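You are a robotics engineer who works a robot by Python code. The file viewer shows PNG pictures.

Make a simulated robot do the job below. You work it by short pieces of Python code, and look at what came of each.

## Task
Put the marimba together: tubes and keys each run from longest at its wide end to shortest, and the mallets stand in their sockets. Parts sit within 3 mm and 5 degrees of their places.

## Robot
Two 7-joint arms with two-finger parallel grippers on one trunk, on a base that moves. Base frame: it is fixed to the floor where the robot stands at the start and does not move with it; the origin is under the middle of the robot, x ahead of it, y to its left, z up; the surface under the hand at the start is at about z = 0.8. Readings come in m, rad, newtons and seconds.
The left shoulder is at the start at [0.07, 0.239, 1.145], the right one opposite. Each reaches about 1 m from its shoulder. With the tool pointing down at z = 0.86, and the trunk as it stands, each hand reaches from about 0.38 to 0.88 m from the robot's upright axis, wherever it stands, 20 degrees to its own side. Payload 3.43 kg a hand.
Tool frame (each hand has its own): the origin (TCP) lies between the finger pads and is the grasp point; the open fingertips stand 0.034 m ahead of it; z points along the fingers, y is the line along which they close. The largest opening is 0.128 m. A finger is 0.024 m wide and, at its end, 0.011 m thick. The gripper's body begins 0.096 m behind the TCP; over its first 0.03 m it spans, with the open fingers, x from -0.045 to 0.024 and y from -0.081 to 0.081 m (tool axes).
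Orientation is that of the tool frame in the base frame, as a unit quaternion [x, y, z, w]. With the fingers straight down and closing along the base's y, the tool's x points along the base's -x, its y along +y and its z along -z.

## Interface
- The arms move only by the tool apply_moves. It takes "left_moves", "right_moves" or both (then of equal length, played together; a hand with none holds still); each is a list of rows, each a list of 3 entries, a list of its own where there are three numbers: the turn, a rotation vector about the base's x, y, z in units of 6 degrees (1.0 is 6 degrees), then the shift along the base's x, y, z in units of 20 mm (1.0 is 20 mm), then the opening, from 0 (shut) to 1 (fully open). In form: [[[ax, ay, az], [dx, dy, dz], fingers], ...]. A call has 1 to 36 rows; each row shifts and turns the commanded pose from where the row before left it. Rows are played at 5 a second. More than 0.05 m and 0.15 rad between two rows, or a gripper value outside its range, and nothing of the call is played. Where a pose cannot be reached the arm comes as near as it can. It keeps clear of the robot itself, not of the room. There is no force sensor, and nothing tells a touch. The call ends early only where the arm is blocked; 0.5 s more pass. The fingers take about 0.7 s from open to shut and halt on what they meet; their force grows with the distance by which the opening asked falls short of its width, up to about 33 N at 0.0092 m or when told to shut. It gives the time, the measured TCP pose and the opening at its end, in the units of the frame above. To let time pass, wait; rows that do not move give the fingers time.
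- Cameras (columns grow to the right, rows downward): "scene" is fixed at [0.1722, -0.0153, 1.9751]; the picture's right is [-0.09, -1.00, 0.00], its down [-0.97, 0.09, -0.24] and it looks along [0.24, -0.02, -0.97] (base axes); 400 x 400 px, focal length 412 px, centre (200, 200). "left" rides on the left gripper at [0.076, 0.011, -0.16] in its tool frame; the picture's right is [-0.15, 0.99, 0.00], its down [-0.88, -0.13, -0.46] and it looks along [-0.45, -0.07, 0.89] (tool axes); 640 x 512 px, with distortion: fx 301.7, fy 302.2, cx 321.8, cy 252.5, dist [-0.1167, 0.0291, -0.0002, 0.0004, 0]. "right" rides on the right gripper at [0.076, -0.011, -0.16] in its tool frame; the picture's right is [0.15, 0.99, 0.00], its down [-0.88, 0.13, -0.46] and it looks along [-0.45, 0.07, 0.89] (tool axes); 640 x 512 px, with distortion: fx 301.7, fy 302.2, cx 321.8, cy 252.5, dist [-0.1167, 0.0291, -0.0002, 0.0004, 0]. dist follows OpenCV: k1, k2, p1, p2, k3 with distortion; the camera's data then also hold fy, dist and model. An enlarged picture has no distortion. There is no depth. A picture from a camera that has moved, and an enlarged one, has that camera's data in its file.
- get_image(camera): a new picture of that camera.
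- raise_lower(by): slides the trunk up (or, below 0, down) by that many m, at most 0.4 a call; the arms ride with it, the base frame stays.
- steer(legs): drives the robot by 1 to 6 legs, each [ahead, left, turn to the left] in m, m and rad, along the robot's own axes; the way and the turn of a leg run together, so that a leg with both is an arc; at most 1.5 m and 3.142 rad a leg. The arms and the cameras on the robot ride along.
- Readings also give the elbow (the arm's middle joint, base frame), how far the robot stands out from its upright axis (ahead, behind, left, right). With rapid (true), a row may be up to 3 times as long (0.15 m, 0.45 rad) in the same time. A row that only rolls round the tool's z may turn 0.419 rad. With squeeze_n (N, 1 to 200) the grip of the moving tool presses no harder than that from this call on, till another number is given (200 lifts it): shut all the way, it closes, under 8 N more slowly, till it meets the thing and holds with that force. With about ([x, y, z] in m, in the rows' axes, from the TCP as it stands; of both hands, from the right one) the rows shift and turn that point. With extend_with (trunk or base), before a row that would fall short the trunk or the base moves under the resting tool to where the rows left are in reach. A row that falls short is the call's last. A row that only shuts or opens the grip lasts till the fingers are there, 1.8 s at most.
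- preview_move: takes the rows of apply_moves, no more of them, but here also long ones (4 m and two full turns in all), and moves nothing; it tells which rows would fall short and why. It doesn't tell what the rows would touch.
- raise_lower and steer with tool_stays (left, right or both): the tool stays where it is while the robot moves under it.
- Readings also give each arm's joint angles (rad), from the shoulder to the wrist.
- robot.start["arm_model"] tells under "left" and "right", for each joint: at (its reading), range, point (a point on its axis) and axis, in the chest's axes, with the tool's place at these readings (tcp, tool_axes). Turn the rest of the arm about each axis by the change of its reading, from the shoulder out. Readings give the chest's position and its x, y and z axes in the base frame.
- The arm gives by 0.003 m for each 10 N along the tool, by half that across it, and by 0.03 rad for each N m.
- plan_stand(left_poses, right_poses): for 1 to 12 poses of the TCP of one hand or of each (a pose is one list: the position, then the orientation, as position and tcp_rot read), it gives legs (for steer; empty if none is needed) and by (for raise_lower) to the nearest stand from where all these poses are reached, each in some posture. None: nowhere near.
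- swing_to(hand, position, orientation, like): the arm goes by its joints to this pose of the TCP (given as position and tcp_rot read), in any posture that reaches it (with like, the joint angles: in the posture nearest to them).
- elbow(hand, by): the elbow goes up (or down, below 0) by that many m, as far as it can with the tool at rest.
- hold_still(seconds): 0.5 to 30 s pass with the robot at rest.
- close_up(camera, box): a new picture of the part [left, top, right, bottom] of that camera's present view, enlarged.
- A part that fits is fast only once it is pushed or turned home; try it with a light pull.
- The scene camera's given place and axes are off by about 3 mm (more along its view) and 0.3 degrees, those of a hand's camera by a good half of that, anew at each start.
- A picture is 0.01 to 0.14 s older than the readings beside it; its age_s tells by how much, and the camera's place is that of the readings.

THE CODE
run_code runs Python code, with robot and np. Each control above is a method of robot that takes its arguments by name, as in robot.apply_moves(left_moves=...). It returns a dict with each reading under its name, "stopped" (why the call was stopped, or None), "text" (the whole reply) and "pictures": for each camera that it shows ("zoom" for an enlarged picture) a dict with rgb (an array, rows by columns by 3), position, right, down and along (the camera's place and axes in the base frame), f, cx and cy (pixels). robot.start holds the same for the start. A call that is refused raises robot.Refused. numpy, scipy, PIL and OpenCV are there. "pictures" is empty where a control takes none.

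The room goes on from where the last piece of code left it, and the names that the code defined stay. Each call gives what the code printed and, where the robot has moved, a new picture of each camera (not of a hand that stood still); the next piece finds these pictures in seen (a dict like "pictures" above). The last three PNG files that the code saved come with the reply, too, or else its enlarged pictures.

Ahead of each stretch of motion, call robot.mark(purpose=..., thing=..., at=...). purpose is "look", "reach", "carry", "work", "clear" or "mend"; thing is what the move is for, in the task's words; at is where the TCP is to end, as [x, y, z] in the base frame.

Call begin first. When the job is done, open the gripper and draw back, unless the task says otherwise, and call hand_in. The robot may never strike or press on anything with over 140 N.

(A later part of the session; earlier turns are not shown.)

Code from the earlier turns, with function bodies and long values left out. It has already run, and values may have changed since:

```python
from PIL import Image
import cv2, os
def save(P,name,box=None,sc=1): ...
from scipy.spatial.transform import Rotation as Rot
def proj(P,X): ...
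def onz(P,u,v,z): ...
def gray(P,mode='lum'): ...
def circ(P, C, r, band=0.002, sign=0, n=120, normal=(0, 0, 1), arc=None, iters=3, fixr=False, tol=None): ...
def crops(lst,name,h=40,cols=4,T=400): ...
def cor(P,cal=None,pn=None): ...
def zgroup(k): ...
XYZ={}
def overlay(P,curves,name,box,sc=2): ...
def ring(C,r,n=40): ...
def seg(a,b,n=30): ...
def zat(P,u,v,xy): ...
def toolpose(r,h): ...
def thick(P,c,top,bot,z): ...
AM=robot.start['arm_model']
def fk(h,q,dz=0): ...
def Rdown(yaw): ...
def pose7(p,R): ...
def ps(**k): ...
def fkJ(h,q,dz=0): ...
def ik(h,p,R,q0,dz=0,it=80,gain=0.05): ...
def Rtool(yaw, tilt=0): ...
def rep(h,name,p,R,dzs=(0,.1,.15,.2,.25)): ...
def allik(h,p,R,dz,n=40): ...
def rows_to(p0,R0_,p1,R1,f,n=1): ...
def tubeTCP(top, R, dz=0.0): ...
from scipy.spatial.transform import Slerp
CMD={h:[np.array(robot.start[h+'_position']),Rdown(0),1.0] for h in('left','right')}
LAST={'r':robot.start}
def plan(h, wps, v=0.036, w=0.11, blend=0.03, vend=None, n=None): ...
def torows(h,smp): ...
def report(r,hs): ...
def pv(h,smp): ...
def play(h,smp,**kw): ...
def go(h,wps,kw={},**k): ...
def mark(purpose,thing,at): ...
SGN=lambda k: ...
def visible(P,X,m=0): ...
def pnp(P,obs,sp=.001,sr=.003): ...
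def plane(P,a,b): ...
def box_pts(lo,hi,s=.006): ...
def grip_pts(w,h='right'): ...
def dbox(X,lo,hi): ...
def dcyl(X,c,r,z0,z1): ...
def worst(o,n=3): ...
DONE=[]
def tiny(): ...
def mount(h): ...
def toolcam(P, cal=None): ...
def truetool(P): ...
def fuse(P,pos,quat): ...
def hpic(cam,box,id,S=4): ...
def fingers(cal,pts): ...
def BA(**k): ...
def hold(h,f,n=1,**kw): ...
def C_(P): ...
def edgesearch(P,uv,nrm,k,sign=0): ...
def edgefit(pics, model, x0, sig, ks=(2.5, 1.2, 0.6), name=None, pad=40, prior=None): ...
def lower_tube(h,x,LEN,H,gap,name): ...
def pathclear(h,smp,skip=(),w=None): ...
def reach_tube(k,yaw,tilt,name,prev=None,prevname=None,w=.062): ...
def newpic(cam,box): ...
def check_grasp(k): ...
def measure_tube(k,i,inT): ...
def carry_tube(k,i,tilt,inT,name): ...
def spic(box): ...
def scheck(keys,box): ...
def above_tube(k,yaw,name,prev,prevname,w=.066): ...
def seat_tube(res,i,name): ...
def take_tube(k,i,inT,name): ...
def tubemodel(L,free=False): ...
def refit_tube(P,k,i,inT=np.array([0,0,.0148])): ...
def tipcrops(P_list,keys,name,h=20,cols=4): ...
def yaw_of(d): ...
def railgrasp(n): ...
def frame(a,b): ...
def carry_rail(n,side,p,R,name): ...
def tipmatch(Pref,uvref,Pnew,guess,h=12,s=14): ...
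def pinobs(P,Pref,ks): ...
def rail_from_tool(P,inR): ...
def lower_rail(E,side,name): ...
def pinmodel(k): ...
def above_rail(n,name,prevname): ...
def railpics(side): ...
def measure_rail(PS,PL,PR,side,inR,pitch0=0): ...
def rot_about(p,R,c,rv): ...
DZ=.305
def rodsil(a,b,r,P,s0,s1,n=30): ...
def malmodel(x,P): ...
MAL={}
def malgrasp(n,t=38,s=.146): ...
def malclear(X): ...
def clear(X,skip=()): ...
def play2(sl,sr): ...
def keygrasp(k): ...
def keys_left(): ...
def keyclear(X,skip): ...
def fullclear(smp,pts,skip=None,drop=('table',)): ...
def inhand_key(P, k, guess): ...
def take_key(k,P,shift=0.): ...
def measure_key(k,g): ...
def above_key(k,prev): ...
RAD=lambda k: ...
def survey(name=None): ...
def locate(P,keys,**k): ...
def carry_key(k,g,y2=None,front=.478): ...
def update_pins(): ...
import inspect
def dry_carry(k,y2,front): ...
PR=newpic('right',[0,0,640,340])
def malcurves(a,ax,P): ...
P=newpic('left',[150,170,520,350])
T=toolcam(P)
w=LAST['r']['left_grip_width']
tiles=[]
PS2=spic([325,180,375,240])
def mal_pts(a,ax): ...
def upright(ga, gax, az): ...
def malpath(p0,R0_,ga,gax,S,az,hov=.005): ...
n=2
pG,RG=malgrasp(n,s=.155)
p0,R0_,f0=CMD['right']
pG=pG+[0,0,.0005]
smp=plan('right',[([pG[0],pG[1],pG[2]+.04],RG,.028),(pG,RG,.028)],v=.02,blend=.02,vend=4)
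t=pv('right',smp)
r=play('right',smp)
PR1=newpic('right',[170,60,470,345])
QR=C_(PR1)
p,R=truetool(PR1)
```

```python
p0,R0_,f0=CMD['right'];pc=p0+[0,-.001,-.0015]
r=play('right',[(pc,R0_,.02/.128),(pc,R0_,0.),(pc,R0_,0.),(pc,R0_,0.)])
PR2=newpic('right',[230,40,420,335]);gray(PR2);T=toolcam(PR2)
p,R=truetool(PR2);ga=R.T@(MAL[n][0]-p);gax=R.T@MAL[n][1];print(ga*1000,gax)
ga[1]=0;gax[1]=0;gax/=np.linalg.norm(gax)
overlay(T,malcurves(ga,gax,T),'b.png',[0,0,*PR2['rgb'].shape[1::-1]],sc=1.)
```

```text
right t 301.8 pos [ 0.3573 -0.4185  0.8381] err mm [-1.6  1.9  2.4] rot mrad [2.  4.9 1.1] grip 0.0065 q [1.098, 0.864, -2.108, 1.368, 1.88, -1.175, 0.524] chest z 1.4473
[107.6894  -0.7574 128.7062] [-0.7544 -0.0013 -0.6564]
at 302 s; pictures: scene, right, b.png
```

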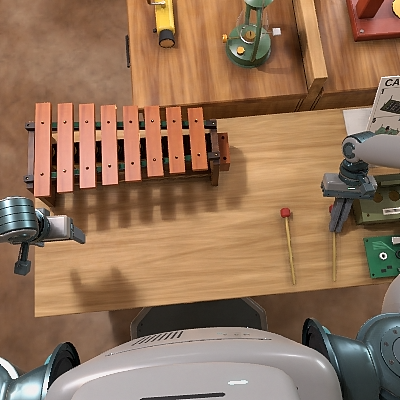

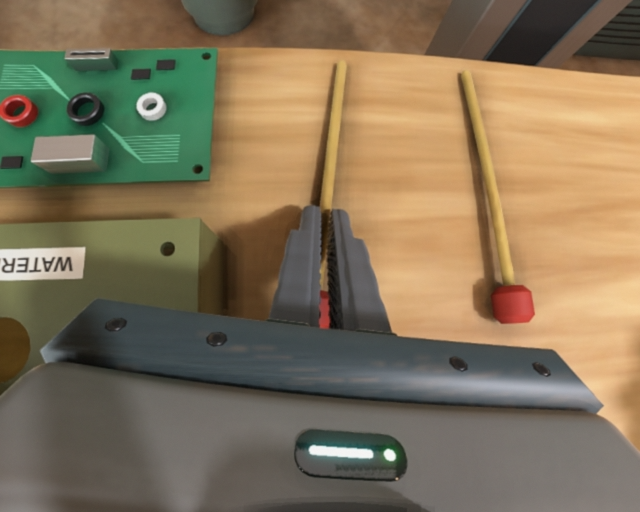

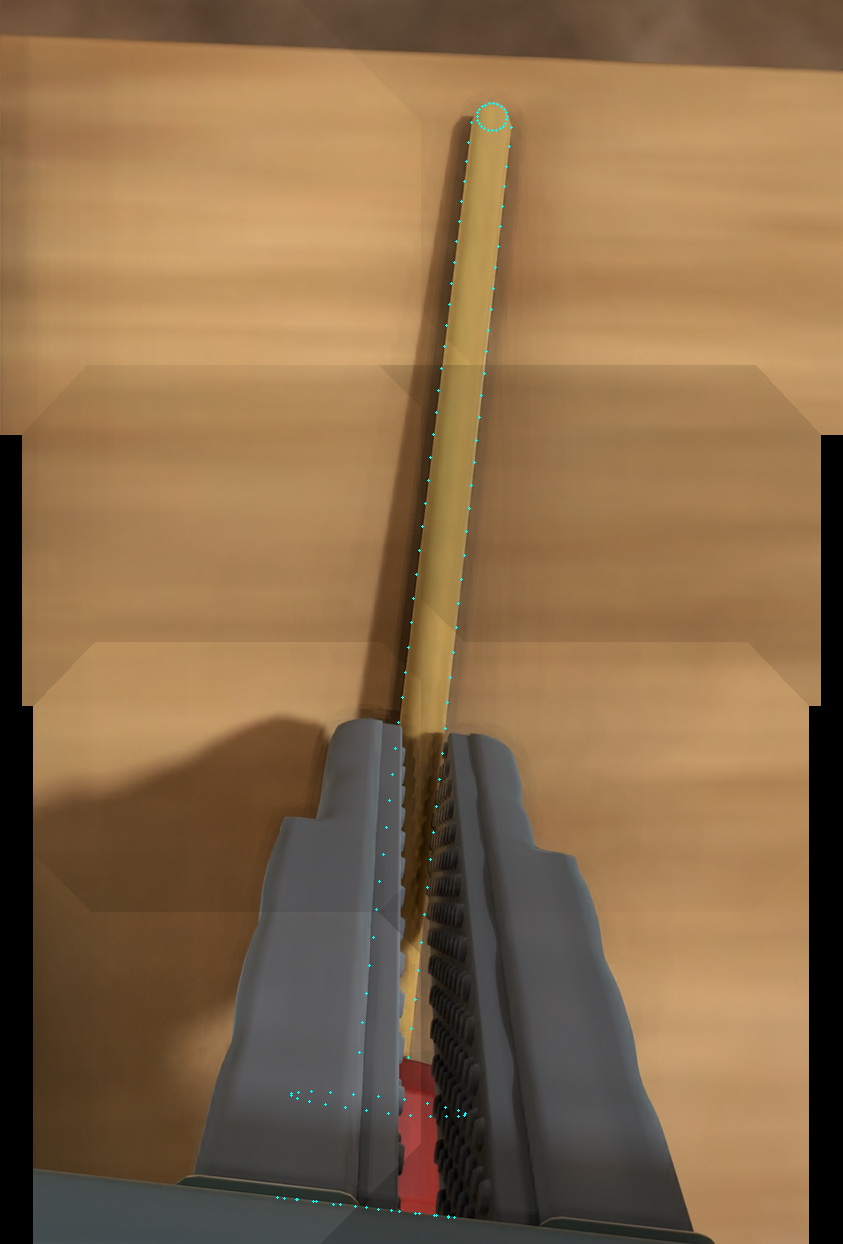

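```python
DONE.append('M2');Sk='Sf'
p0,R0_,_=CMD['right']
smp=malpath(p0,R0_,ga,gax,XYZ[Sk]-[0,.0015,0],90,hov=.008)
t=pv('right',smp);c=fullclear(smp[2:-4],mal_pts(ga,gax),drop=());c2=fullclear(smp[1:],grip_pts(.008));print(len(smp),t,c,c2)
q=np.array(LAST['r']['right_joint angles'])
for p,R,f in smp:
    q,err,mg,pts=ik('right',p,R,q,DZ,it=20,gain=.01);print(p.round(3),(p+R@ga).round(3),q.round(2),np.array(pts)[[3,5]].round(2).tolist())
save(PR,'b.png',sc=.1)
```

```text
26 every row is in reach [('block', 41), ('table', 43), ('box', 51), ('narrow', 52)] [('box', 39), ('railf', 74), ('pins', 79), ('keyE', 83)]
[ 0.359 -0.42   0.844] [ 0.197 -0.394  0.809] [ 1.09  0.87 -2.08  1.37  1.87 -1.19  0.53] [[0.33, -0.55, 1.3], [0.5, -0.44, 1.03]]
[ 0.359 -0.42   0.867] [ 0.197 -0.394  0.832] [ 1.12  0.91 -2.07  1.44  1.85 -1.22  0.56] [[0.32, -0.56, 1.31], [0.5, -0.44, 1.05]]
[ 0.366 -0.414  0.889] [ 0.204 -0.392  0.849] [ 1.16  0.95 -2.04  1.52  1.81 -1.23  0.57] [[0.32, -0.57, 1.33], [0.5, -0.44, 1.08]]
[ 0.377 -0.402  0.904] [ 0.217 -0.39   0.854] [ 1.18  0.97 -2.02  1.59  1.77 -1.22  0.53] [[0.31, -0.58, 1.34], [0.5, -0.43, 1.1]]
[ 0.388 -0.391  0.918] [ 0.231 -0.386  0.858] [ 1.2   0.99 -1.99  1.65  1.73 -1.2   0.49] [[0.31, -0.58, 1.35], [0.5, -0.42, 1.12]]
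[ 0.399 -0.38   0.933] [ 0.246 -0.382  0.863] [ 1.21  1.01 -1.96  1.7   1.71 -1.18  0.44] [[0.3, -0.59, 1.35], [0.5, -0.41, 1.14]]
[ 0.41  -0.369  0.947] [ 0.263 -0.377  0.867] [ 1.23  1.03 -1.93  1.75  1.68 -1.17  0.39] [[0.3, -0.59, 1.36], [0.5, -0.41, 1.16]]
[ 0.421 -0.357  0.962] [ 0.28  -0.371  0.872] [ 1.24  1.05 -1.9   1.79  1.67 -1.15  0.33] [[0.29, -0.6, 1.36], [0.5, -0.4, 1.18]]
[ 0.432 -0.346  0.976] [ 0.299 -0.364  0.876] [ 1.25  1.06 -1.87  1.82  1.66 -1.13  0.27] [[0.29, -0.6, 1.37], [0.5, -0.4, 1.2]]
[ 0.443 -0.335  0.991] [ 0.318 -0.356  0.881] [ 1.26  1.07 -1.84  1.85  1.66 -1.11  0.2 ] [[0.29, -0.6, 1.37], [0.5, -0.39, 1.21]]
[ 0.455 -0.324  1.005] [ 0.338 -0.346  0.886] [ 1.27  1.08 -1.81  1.87  1.66 -1.08  0.12] [[0.29, -0.6, 1.38], [0.5, -0.39, 1.23]]
[ 0.467 -0.311  1.016] [ 0.36  -0.335  0.889] [ 1.27  1.08 -1.78  1.89  1.67 -1.05  0.04] [[0.29, -0.6, 1.38], [0.51, -0.39, 1.24]]
[ 0.479 -0.299  1.026] [ 0.383 -0.322  0.891] [ 1.27  1.08 -1.76  1.89  1.68 -1.02 -0.05] [[0.29, -0.6, 1.38], [0.51, -0.38, 1.24]]
[ 0.492 -0.286  1.036] [ 0.406 -0.308  0.894] [ 1.26  1.08 -1.73  1.89  1.7  -0.99 -0.15] [[0.29, -0.6, 1.38], [0.51, -0.38, 1.25]]
[ 0.504 -0.273  1.046] [ 0.429 -0.293  0.897] [ 1.26  1.07 -1.7   1.88  1.73 -0.96 -0.26] [[0.29, -0.6, 1.37], [0.52, -0.38, 1.26]]
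[ 0.517 -0.26   1.056] [ 0.453 -0.276  0.901] [ 1.25  1.06 -1.67  1.86  1.76 -0.93 -0.37] [[0.3, -0.6, 1.37], [0.53, -0.38, 1.26]]
[ 0.53  -0.248  1.065] [ 0.477 -0.259  0.907] [ 1.23  1.05 -1.64  1.85  1.8  -0.91 -0.49] [[0.3, -0.59, 1.37], [0.53, -0.38, 1.26]]
[ 0.542 -0.235  1.075] [ 0.5   -0.241  0.913] [ 1.22  1.03 -1.6   1.82  1.85 -0.89 -0.61] [[0.3, -0.59, 1.37], [0.54, -0.37, 1.27]]
[ 0.555 -0.222  1.085] [ 0.524 -0.221  0.92 ] [ 1.2   1.01 -1.57  1.79  1.9  -0.88 -0.74] [[0.31, -0.58, 1.36], [0.55, -0.37, 1.27]]
[ 0.567 -0.21   1.095] [ 0.547 -0.201  0.928] [ 1.18  0.99 -1.52  1.76  1.96 -0.88 -0.88] [[0.31, -0.58, 1.35], [0.57, -0.37, 1.27]]
[ 0.58  -0.197  1.105] [ 0.569 -0.18   0.938] [ 1.16  0.96 -1.48  1.72  2.02 -0.88 -1.01] [[0.32, -0.57, 1.35], [0.58, -0.36, 1.27]]
[ 0.592 -0.182  1.113] [ 0.591 -0.157  0.947] [ 1.14  0.93 -1.43  1.67  2.07 -0.9  -1.15] [[0.33, -0.56, 1.34], [0.59, -0.36, 1.27]]
[ 0.601 -0.16   1.109] [ 0.601 -0.134  0.943] [ 1.14  0.88 -1.44  1.65  2.05 -0.88 -1.14] [[0.34, -0.55, 1.33], [0.6, -0.34, 1.26]]
[ 0.606 -0.148  1.099] [ 0.606 -0.122  0.933] [ 1.13  0.84 -1.44  1.63  2.04 -0.87 -1.13] [[0.35, -0.54, 1.32], [0.61, -0.33, 1.25]]
[ 0.606 -0.148  1.088] [ 0.606 -0.121  0.922] [ 1.11  0.84 -1.44  1.61  2.04 -0.86 -1.15] [[0.35, -0.54, 1.32], [0.61, -0.33, 1.24]]
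[ 0.606 -0.148  1.084] [ 0.606 -0.121  0.918] [ 1.1   0.83 -1.44  1.6   2.04 -0.86 -1.16] [[0.35, -0.53, 1.32], [0.61, -0.33, 1.24]]
at 302 s; pictures: scene, b.png
```

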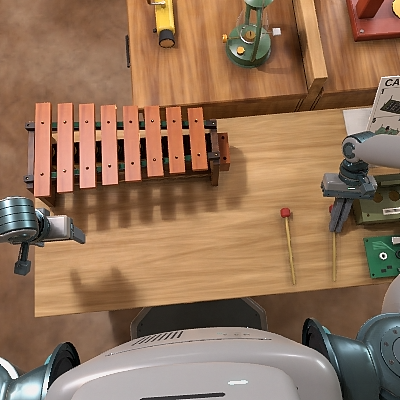

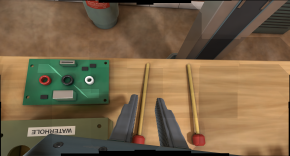

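```python
mark('carry','first mallet',smp[-1][0]);r=play('right',smp)
PR3=newpic('right',[150,0,560,300]);save(PR3,'b.png',sc=.7)
PS3=spic([195,95,285,185]);save(PS3,'a.png',sc=2)
```

```text
right t 307.4 pos [ 0.6051 -0.1461  1.083 ] err mm [-0.7  1.6 -0.5] rot mrad [1.1 4.4 0.5] grip 0.0065 q [1.182, 0.845, -1.546, 1.628, 2.093, -0.805, -1.173] chest z 1.4494
at 307 s; pictures: scene, right, b.png, a.png
```

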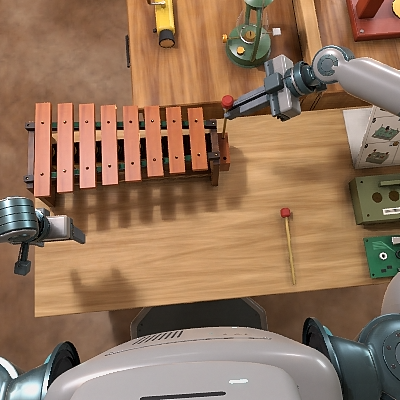

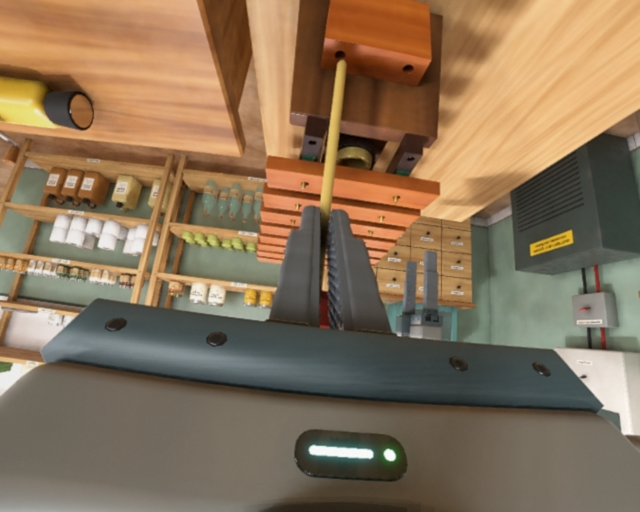

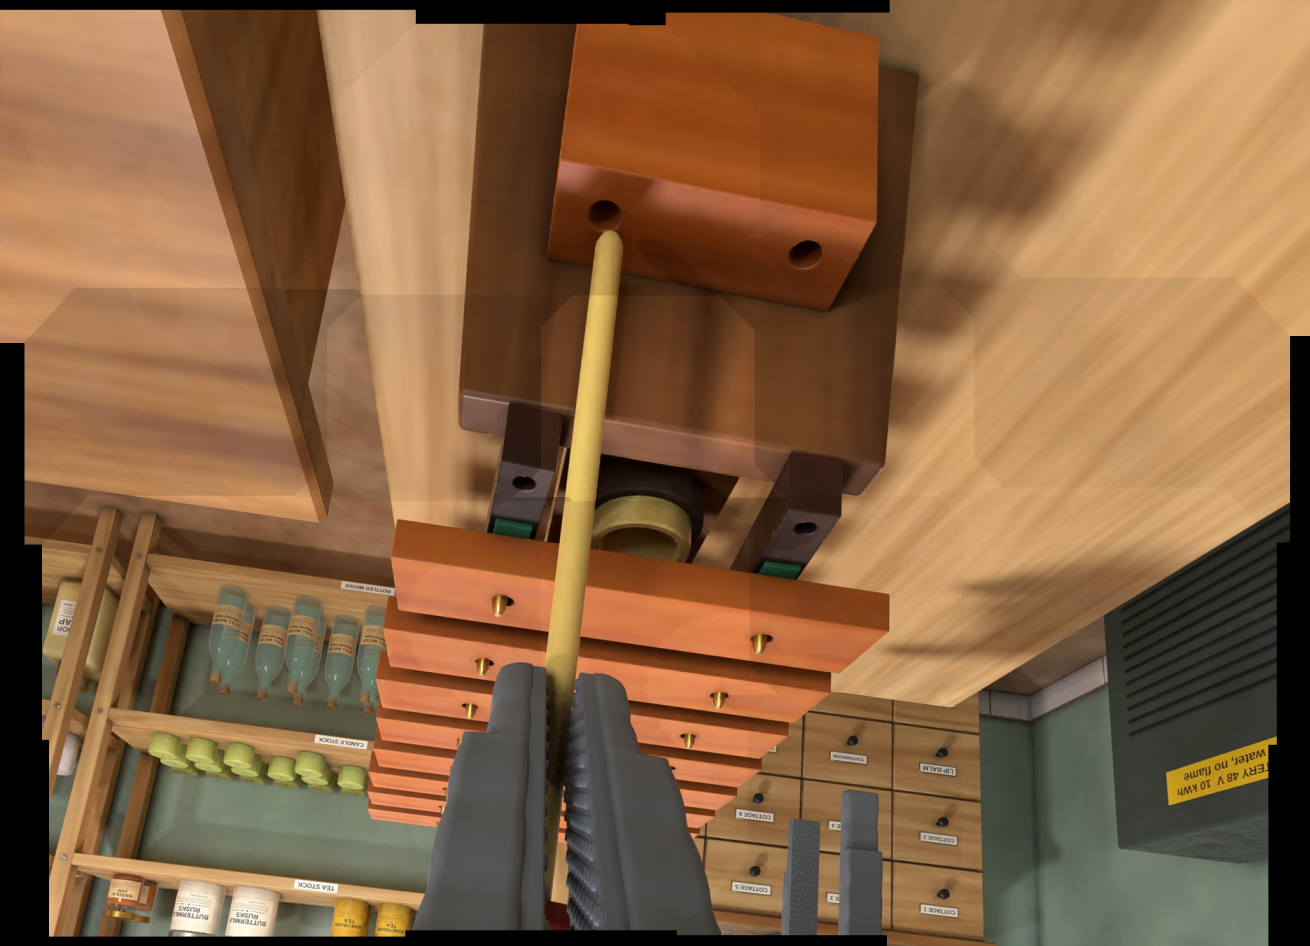

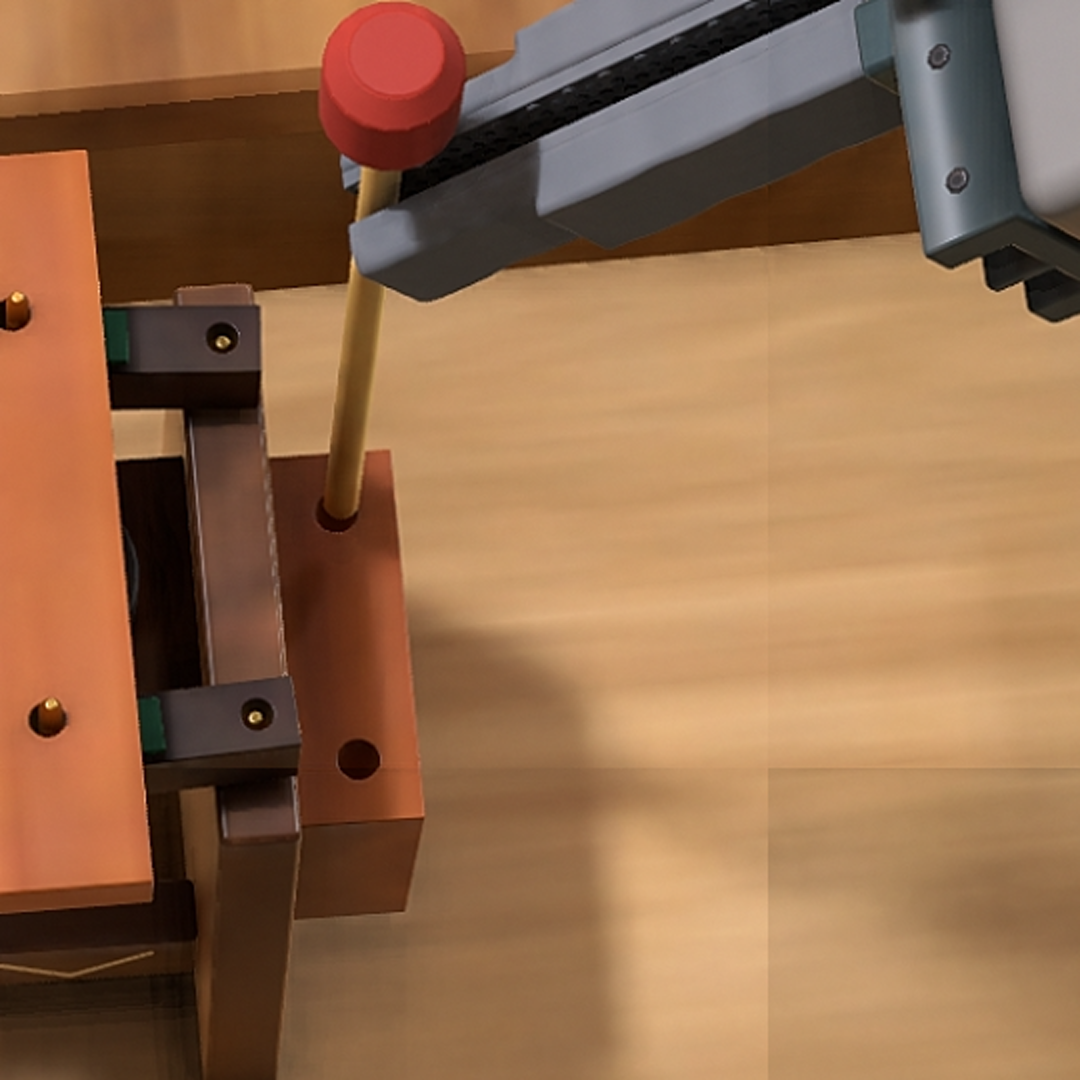

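```python
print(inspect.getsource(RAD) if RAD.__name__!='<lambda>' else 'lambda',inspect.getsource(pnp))
def rod_measure(PRx,PSx,Sk,ga,gax,keys=('Sn','Sf'),s0=.004):
    QS=C_(PSx);gray(PRx)
    locate(PRx,list(keys),band=.003,add=False);QR=C_(PRx)
    for k in keys:
        for nm,Q in(('scene',QS),('right',QR)):
            C,r_,inl=circ(Q,XYZ[k],.00475,.0012,sign=1,n=90,fixr=True,tol=.0002);print(' ',k,nm,((C-XYZ[k])[:2]*1000).round(2),round(inl,2),end=';')
    p,R=truetool(PRx);a=p+R@ga;ax=R@gax;S=XYZ[Sk]
    print('\ntrue-cmd',((p-CMD['right'][0])*1000).round(2),(Rot.from_matrix(R@CMD['right'][1].T).as_rotvec()*1000).round(1),'model end-S',((a-S)*1000).round(2),'lean mrad',(ax[:2]*1000).round(1))
    lo=max(s0,S[2]+.003-a[2])
    def model(x,P):
        A=np.array([S[0]+x[0],S[1]+x[1],a[2]]);B=A+np.array([x[2],x[3],1.])
        return rodsil(A,B,.004,P,lo,.108 if P['cam']=='scene' else .135,50)
    x,sd,inl,N=edgefit([QS,QR],model,[*(a-S)[:2],*ax[:2]],[.003,.003,.03,.03],ks=(2.,1.,.5),name='c.png')
    print('fit end-S',(x[:2]*1000).round(2),'lean mrad',(x[2:]*1000).round(1),'sd',(sd*1000).round(2),round(inl,2),N)
    A=np.array([S[0]+x[0],S[1]+x[1],a[2]]);v=np.array([x[2],x[3],1.]);v/=np.linalg.norm(v)
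    return A,v,p,R,QS,QR
A,v,p,R,QS,QR=rod_measure(PR3,PS3,'Sf',ga,gax)
tl=[]
for Q in(QS,QR):
    u=proj(Q,A);h=45 if Q is QS else 70
    overlay(Q,malcurves(A,v,Q),'t.png',[int(u[0]-h),int(u[1]-h),int(u[0]-h)+2*h,int(u[1]-h)+2*h],sc=315/h);tl.append(np.array(Image.open('t.png')))
Image.fromarray(np.hstack(tl)).save('a.png');import os;os.remove('t.png')
```

```text
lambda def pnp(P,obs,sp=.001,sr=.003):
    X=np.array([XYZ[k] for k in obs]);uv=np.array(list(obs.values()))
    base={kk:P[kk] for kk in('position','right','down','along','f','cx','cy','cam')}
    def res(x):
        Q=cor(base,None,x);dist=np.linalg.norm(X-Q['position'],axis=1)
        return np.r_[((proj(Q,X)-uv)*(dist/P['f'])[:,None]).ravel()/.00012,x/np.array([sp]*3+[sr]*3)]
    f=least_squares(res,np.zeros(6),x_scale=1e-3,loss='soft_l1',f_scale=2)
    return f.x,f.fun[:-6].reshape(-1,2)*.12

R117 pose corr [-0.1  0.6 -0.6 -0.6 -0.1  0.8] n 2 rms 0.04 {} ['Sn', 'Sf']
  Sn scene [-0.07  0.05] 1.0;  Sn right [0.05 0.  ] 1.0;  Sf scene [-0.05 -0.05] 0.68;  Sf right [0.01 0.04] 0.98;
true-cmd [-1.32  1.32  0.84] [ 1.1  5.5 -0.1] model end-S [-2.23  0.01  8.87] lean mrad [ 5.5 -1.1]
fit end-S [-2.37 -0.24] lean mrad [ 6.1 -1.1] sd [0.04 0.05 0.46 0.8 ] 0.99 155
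at 307 s; pictures: c.png, a.png
```

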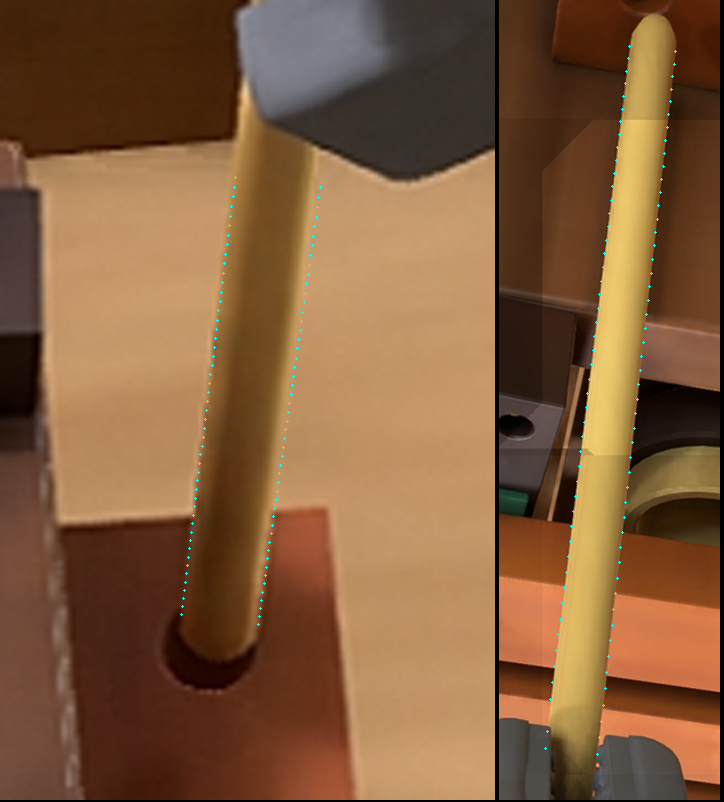

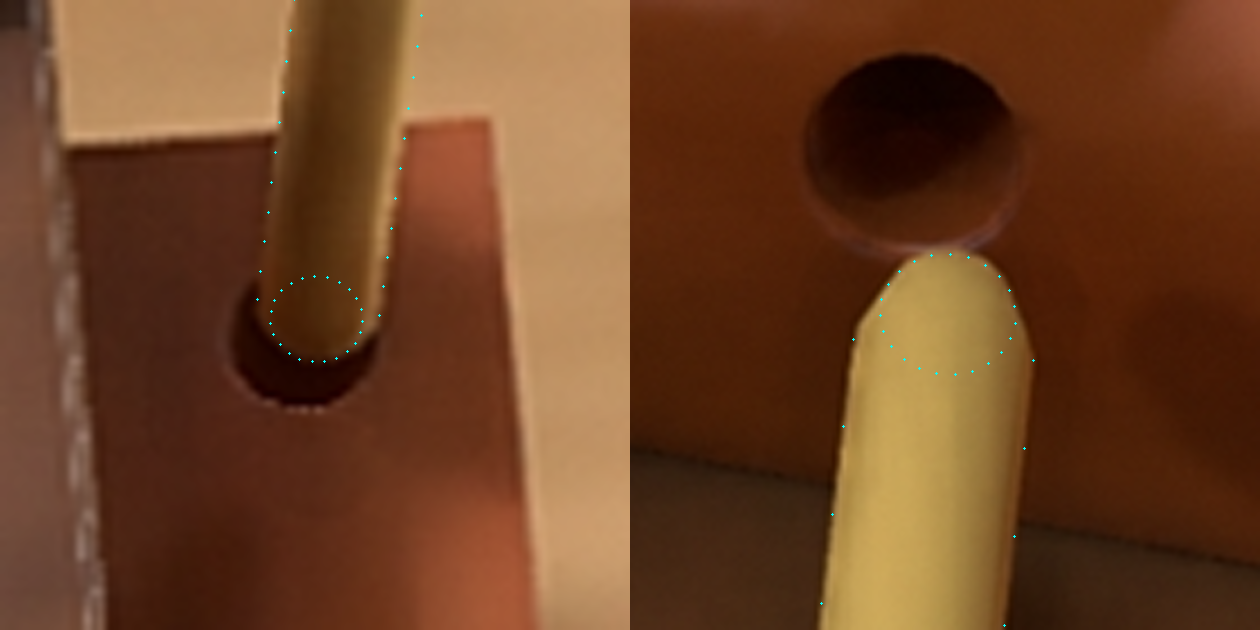

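```python
S=XYZ[Sk];p0,R0_,_=CMD['right'];d=S-A;print(d*1000)
mark('carry','first mallet',p0+d+[0,0,-.058])
r=play('right',[(p0+[d[0],d[1],-.003],R0_,0.),(p0+d+[0,0,.0035],R0_,0.),(p0+d+[0,0,.002],R0_,0.)])
PR3=newpic('right',[270,0,450,230]);PS3=spic([205,95,250,175])
A,v,p,R,QS,QR=rod_measure(PR3,PS3,Sk,ga,gax,keys=('Sn','Sf'))
def endview(QS,QR,A,v,name='a.png'):
    tl=[]
    for Q in(QS,QR):
        u=proj(Q,np.array([A[0],A[1],max(A[2],XYZ['Sf'][2])]));h=45 if Q is QS else 70;b=[max(0,int(u[0]-h)),max(0,int(u[1]-h))]
        overlay(Q,malcurves(A,v,Q),name,[*b,b[0]+2*h,b[1]+2*h],sc=315/h);tl.append(np.array(Image.open(name)))
    Image.fromarray(np.hstack(tl)).save(name)
endview(QS,QR,A,v)
```

```text
[ 2.372   0.2355 -8.8686]
right t 308.4 pos [ 0.6075 -0.146   1.0774] err mm [-0.7  1.4  0.7] rot mrad [-0.2  6.9 -1.5] grip 0.0065 q [1.169, 0.834, -1.541, 1.606, 2.094, -0.808, -1.189] chest z 1.4494
R119 pose corr [-0.  -0.2 -0.1  0.7  0.1 -0.2] n 1 rms 0.0 {} ['Sn']
  Sn scene [-0.03  0.07] 1.0;  Sn right [0.01 0.03] 0.98;  Sf scene [-0.08  0.12] 0.64;  Sf right [-0.1   0.08] 0.53;
true-cmd [0.01 1.55 0.13] [-1.3  6.3 -1.6] model end-S [1.37 0.07 1.23] lean mrad [6.3 1.3]
fit end-S [ 1.22 -0.04] lean mrad [ 7.  -0.4] sd [0.04 0.05 0.47 0.83] 0.99 154
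at 308 s; pictures: scene, right, c.png, a.png
```

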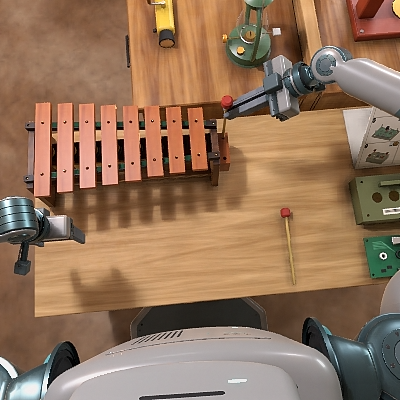

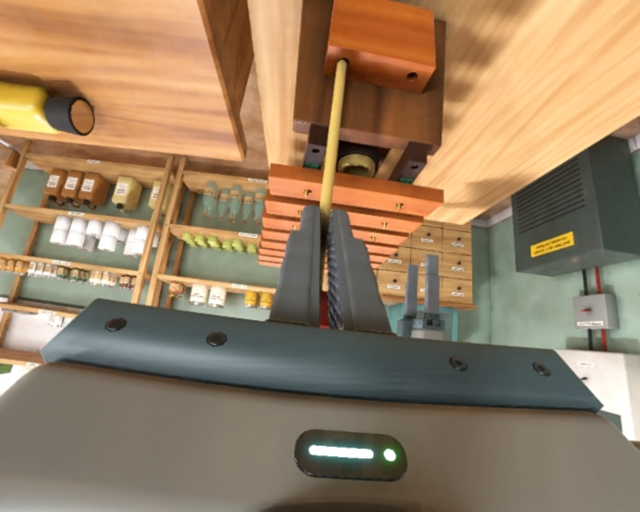

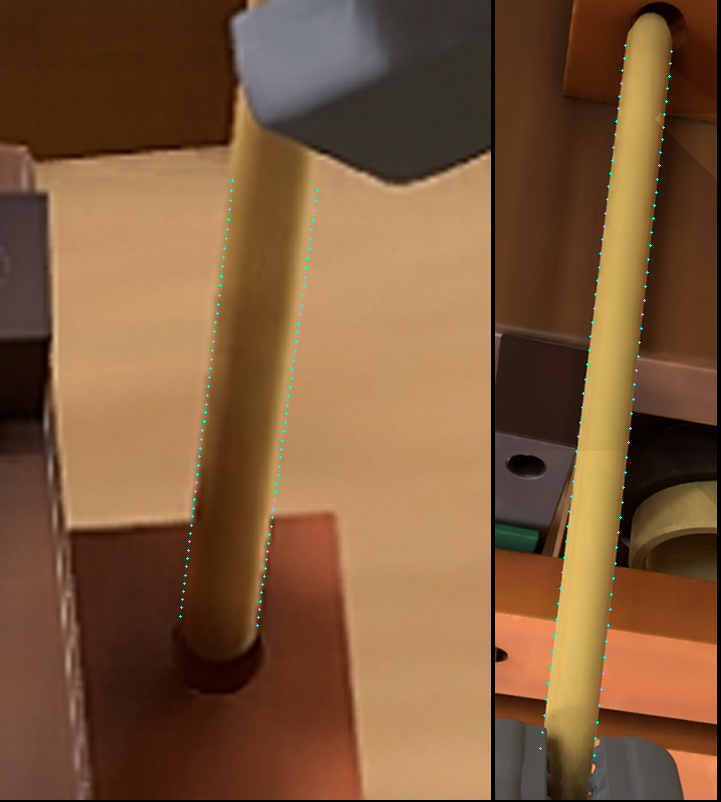

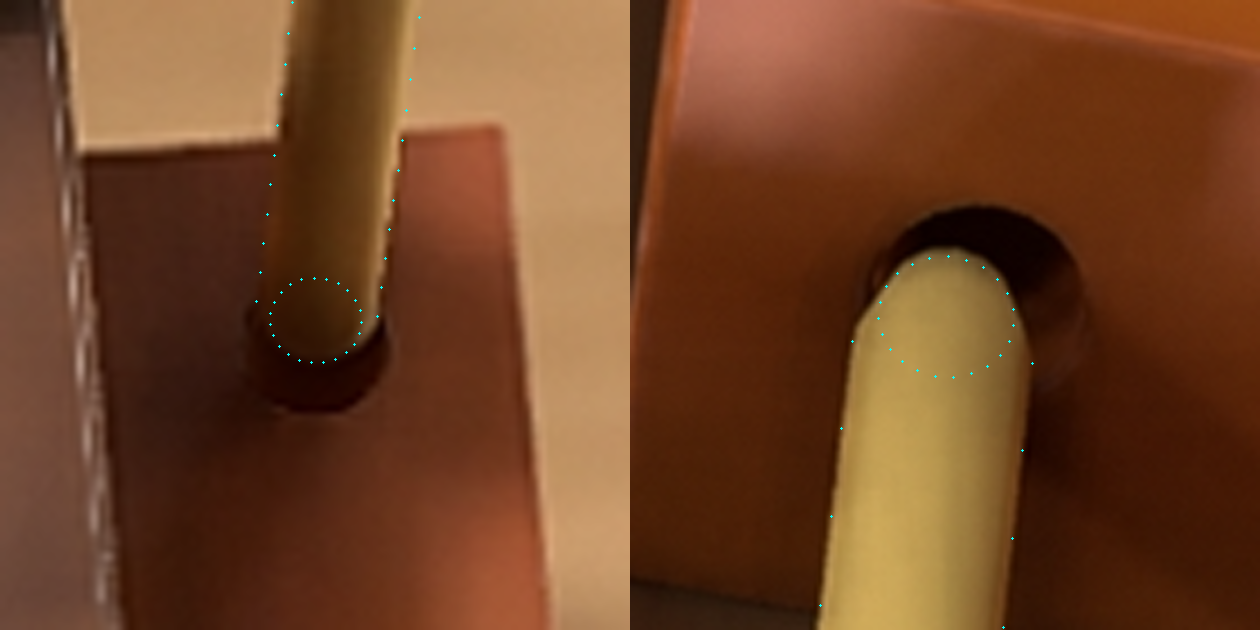

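```python
Pm=spic([195,95,285,185]);Q=C_(Pm)
top=onz(Q,424/2,817/2,XYZ['Sf'][2]);print(top)
for z in np.arange(.84,.862,.002):print(round(z,3),(proj(Q,np.array([top[0],top[1],z]))*2).round(1))
crops([(Pm,406/2,910/2),(Pm,424/2,817/2),(Pm,359/2,759/2)],'a.png',h=20,cols=3)
```

```text
[ 0.5307 -0.1316  0.9098]
0.84 [404.1 911.7]
0.842 [404.7 909.1]
0.844 [405.2 906.5]
0.846 [405.7 904. ]
0.848 [406.3 901.4]
0.85 [406.8 898.8]
0.852 [407.4 896.2]
0.854 [407.9 893.6]
0.856 [408.5 890.9]
0.858 [409.  888.3]
0.86 [409.6 885.7]
0.862 [410.1 883. ]
at 308 s; pictures: a.png
```

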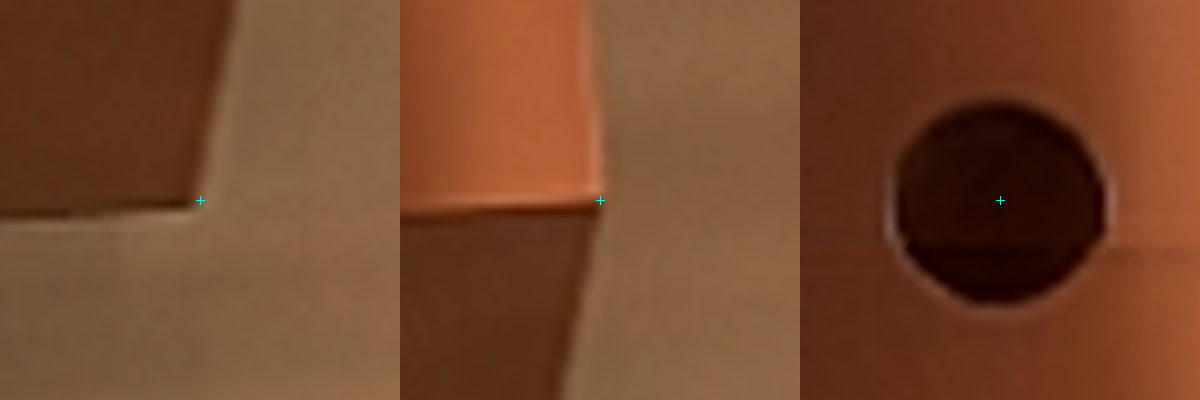

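```python
p0,R0_,_=CMD['right'];d=S-A;d[:2]*=.8
zs=[0,-.002,-.005,-.010,-.018,-.028,-.038,-.046,-.051,-.055,-.057]
smp=[(p0+d+[0,0,z],R0_,0.) for z in zs]
print(fullclear(smp,grip_pts(.02)))
mark('carry','first mallet',smp[-1][0]);r=play('right',smp)
PR3=newpic('right',[270,40,480,240]);PS3=spic([205,95,250,175])
locate(PR3,['Sn'],band=.003,add=False);p,R=truetool(PR3);A=p+R@ga;v=R@gax;print((A-S)*1000,v)
QR=C_(PR3);QS=C_(PS3)
overlay(QR,malcurves(A,v,QR),'b.png',[0,0,*PR3['rgb'].shape[1::-1]],sc=1.)
overlay(QS,malcurves(A,v,QS),'a.png',[0,0,*PS3['rgb'].shape[1::-1]],sc=2.)
```

```text
[('railf', 22), ('pins', 30), ('narrow', 36), ('keyE', 47)]
right t 311.0 pos [ 0.6058 -0.1453  1.0186] err mm [-1.4  2.1  0.2] rot mrad [-3.3  6.3 -0.2] grip 0.0065 q [1.075, 0.792, -1.536, 1.511, 2.105, -0.78, -1.297] chest z 1.4496
R122 pose corr [-0.5 -0.   0.1 -0.1 -1.  -0.4] n 1 rms 0.0 {} ['Sn']
[ -0.5713  -0.1195 -56.4199] [0.0054 0.0028 1.    ]
at 311 s; pictures: scene, right, b.png, a.png
```

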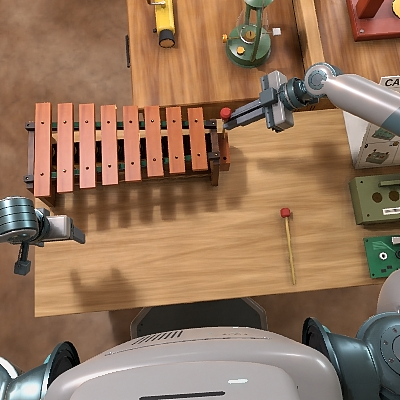

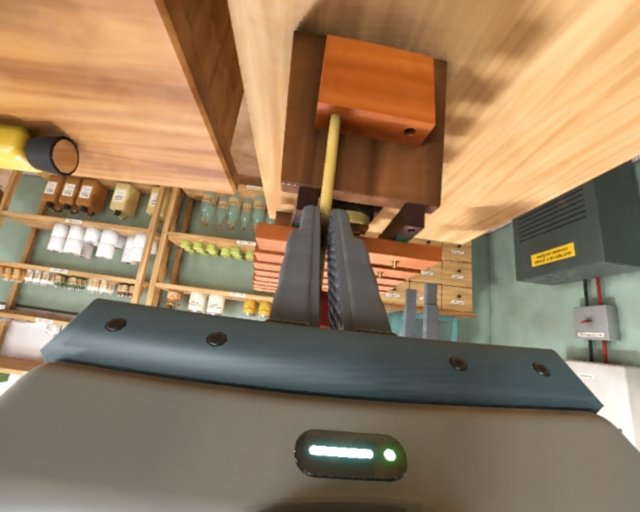

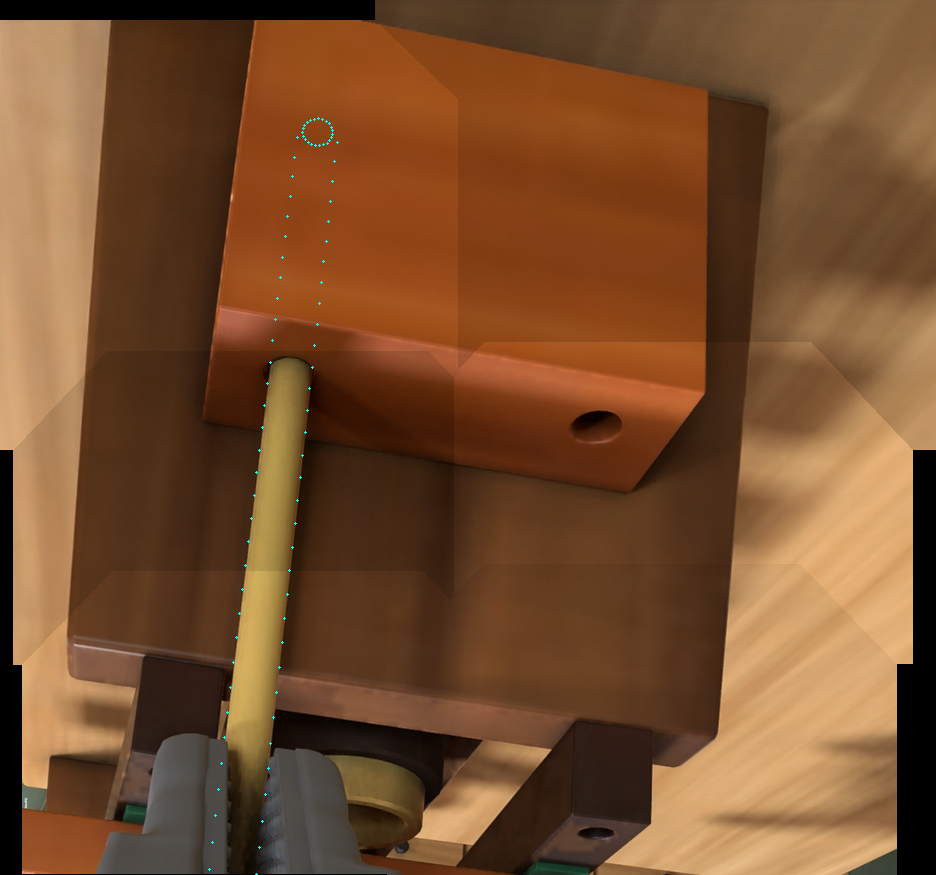

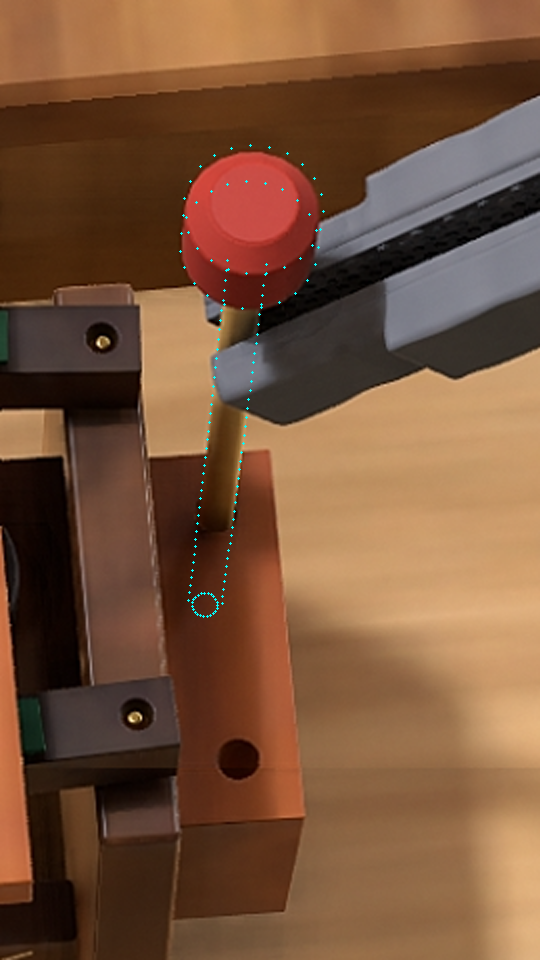

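```python
def headtop(name=None):
    Pm=spic([205,95,250,175]);Q=C_(Pm);return Pm,Q
Pm0,Q0=headtop()
C0,r0,i0=circ(Q0,A+v*.218,.009,.003,sign=0,n=90);print('head top',C0,r0,i0)
p0,R0_,_=CMD['right']
r=play('right',[(p0+[0,0,-.002],R0_,0.),(p0+[0,0,-.0035],R0_,0.)])
mark('clear','first mallet',p0+[0,-.06,.01])
r=hold('right',.024)
Pm1,Q1=headtop()
C1,r1,i1=circ(Q1,A+v*.214,.009,.004,sign=0,n=90);print('head top',C1,r1,i1)
save(Pm1,'a.png',sc=2)
PR4=newpic('right',[250,80,450,340]);save(PR4,'b.png',sc=.9)
```

```text
head top [ 0.6064 -0.1191  1.0714] 0.009627669101356802 0.5555555555555556
right t 311.7 pos [ 0.6063 -0.145   1.0169] err mm [-0.9  2.4  2. ] rot mrad [-1.5  5.6 -2.1] grip 0.0065 q [1.07, 0.789, -1.532, 1.504, 2.108, -0.782, -1.304] chest z 1.4496
right t 312.3 pos [ 0.6054 -0.1461  1.0146] err mm [-1.8  1.3 -0.3] rot mrad [-3.3  1.2 -2.6] grip 0.0242 q [1.084, 0.789, -1.559, 1.508, 2.121, -0.763, -1.312] chest z 1.4491
head top [ 0.6092 -0.1169  1.0674] 0.009531081875591563 0.5555555555555556
at 312 s; pictures: scene, right, a.png, b.png
```

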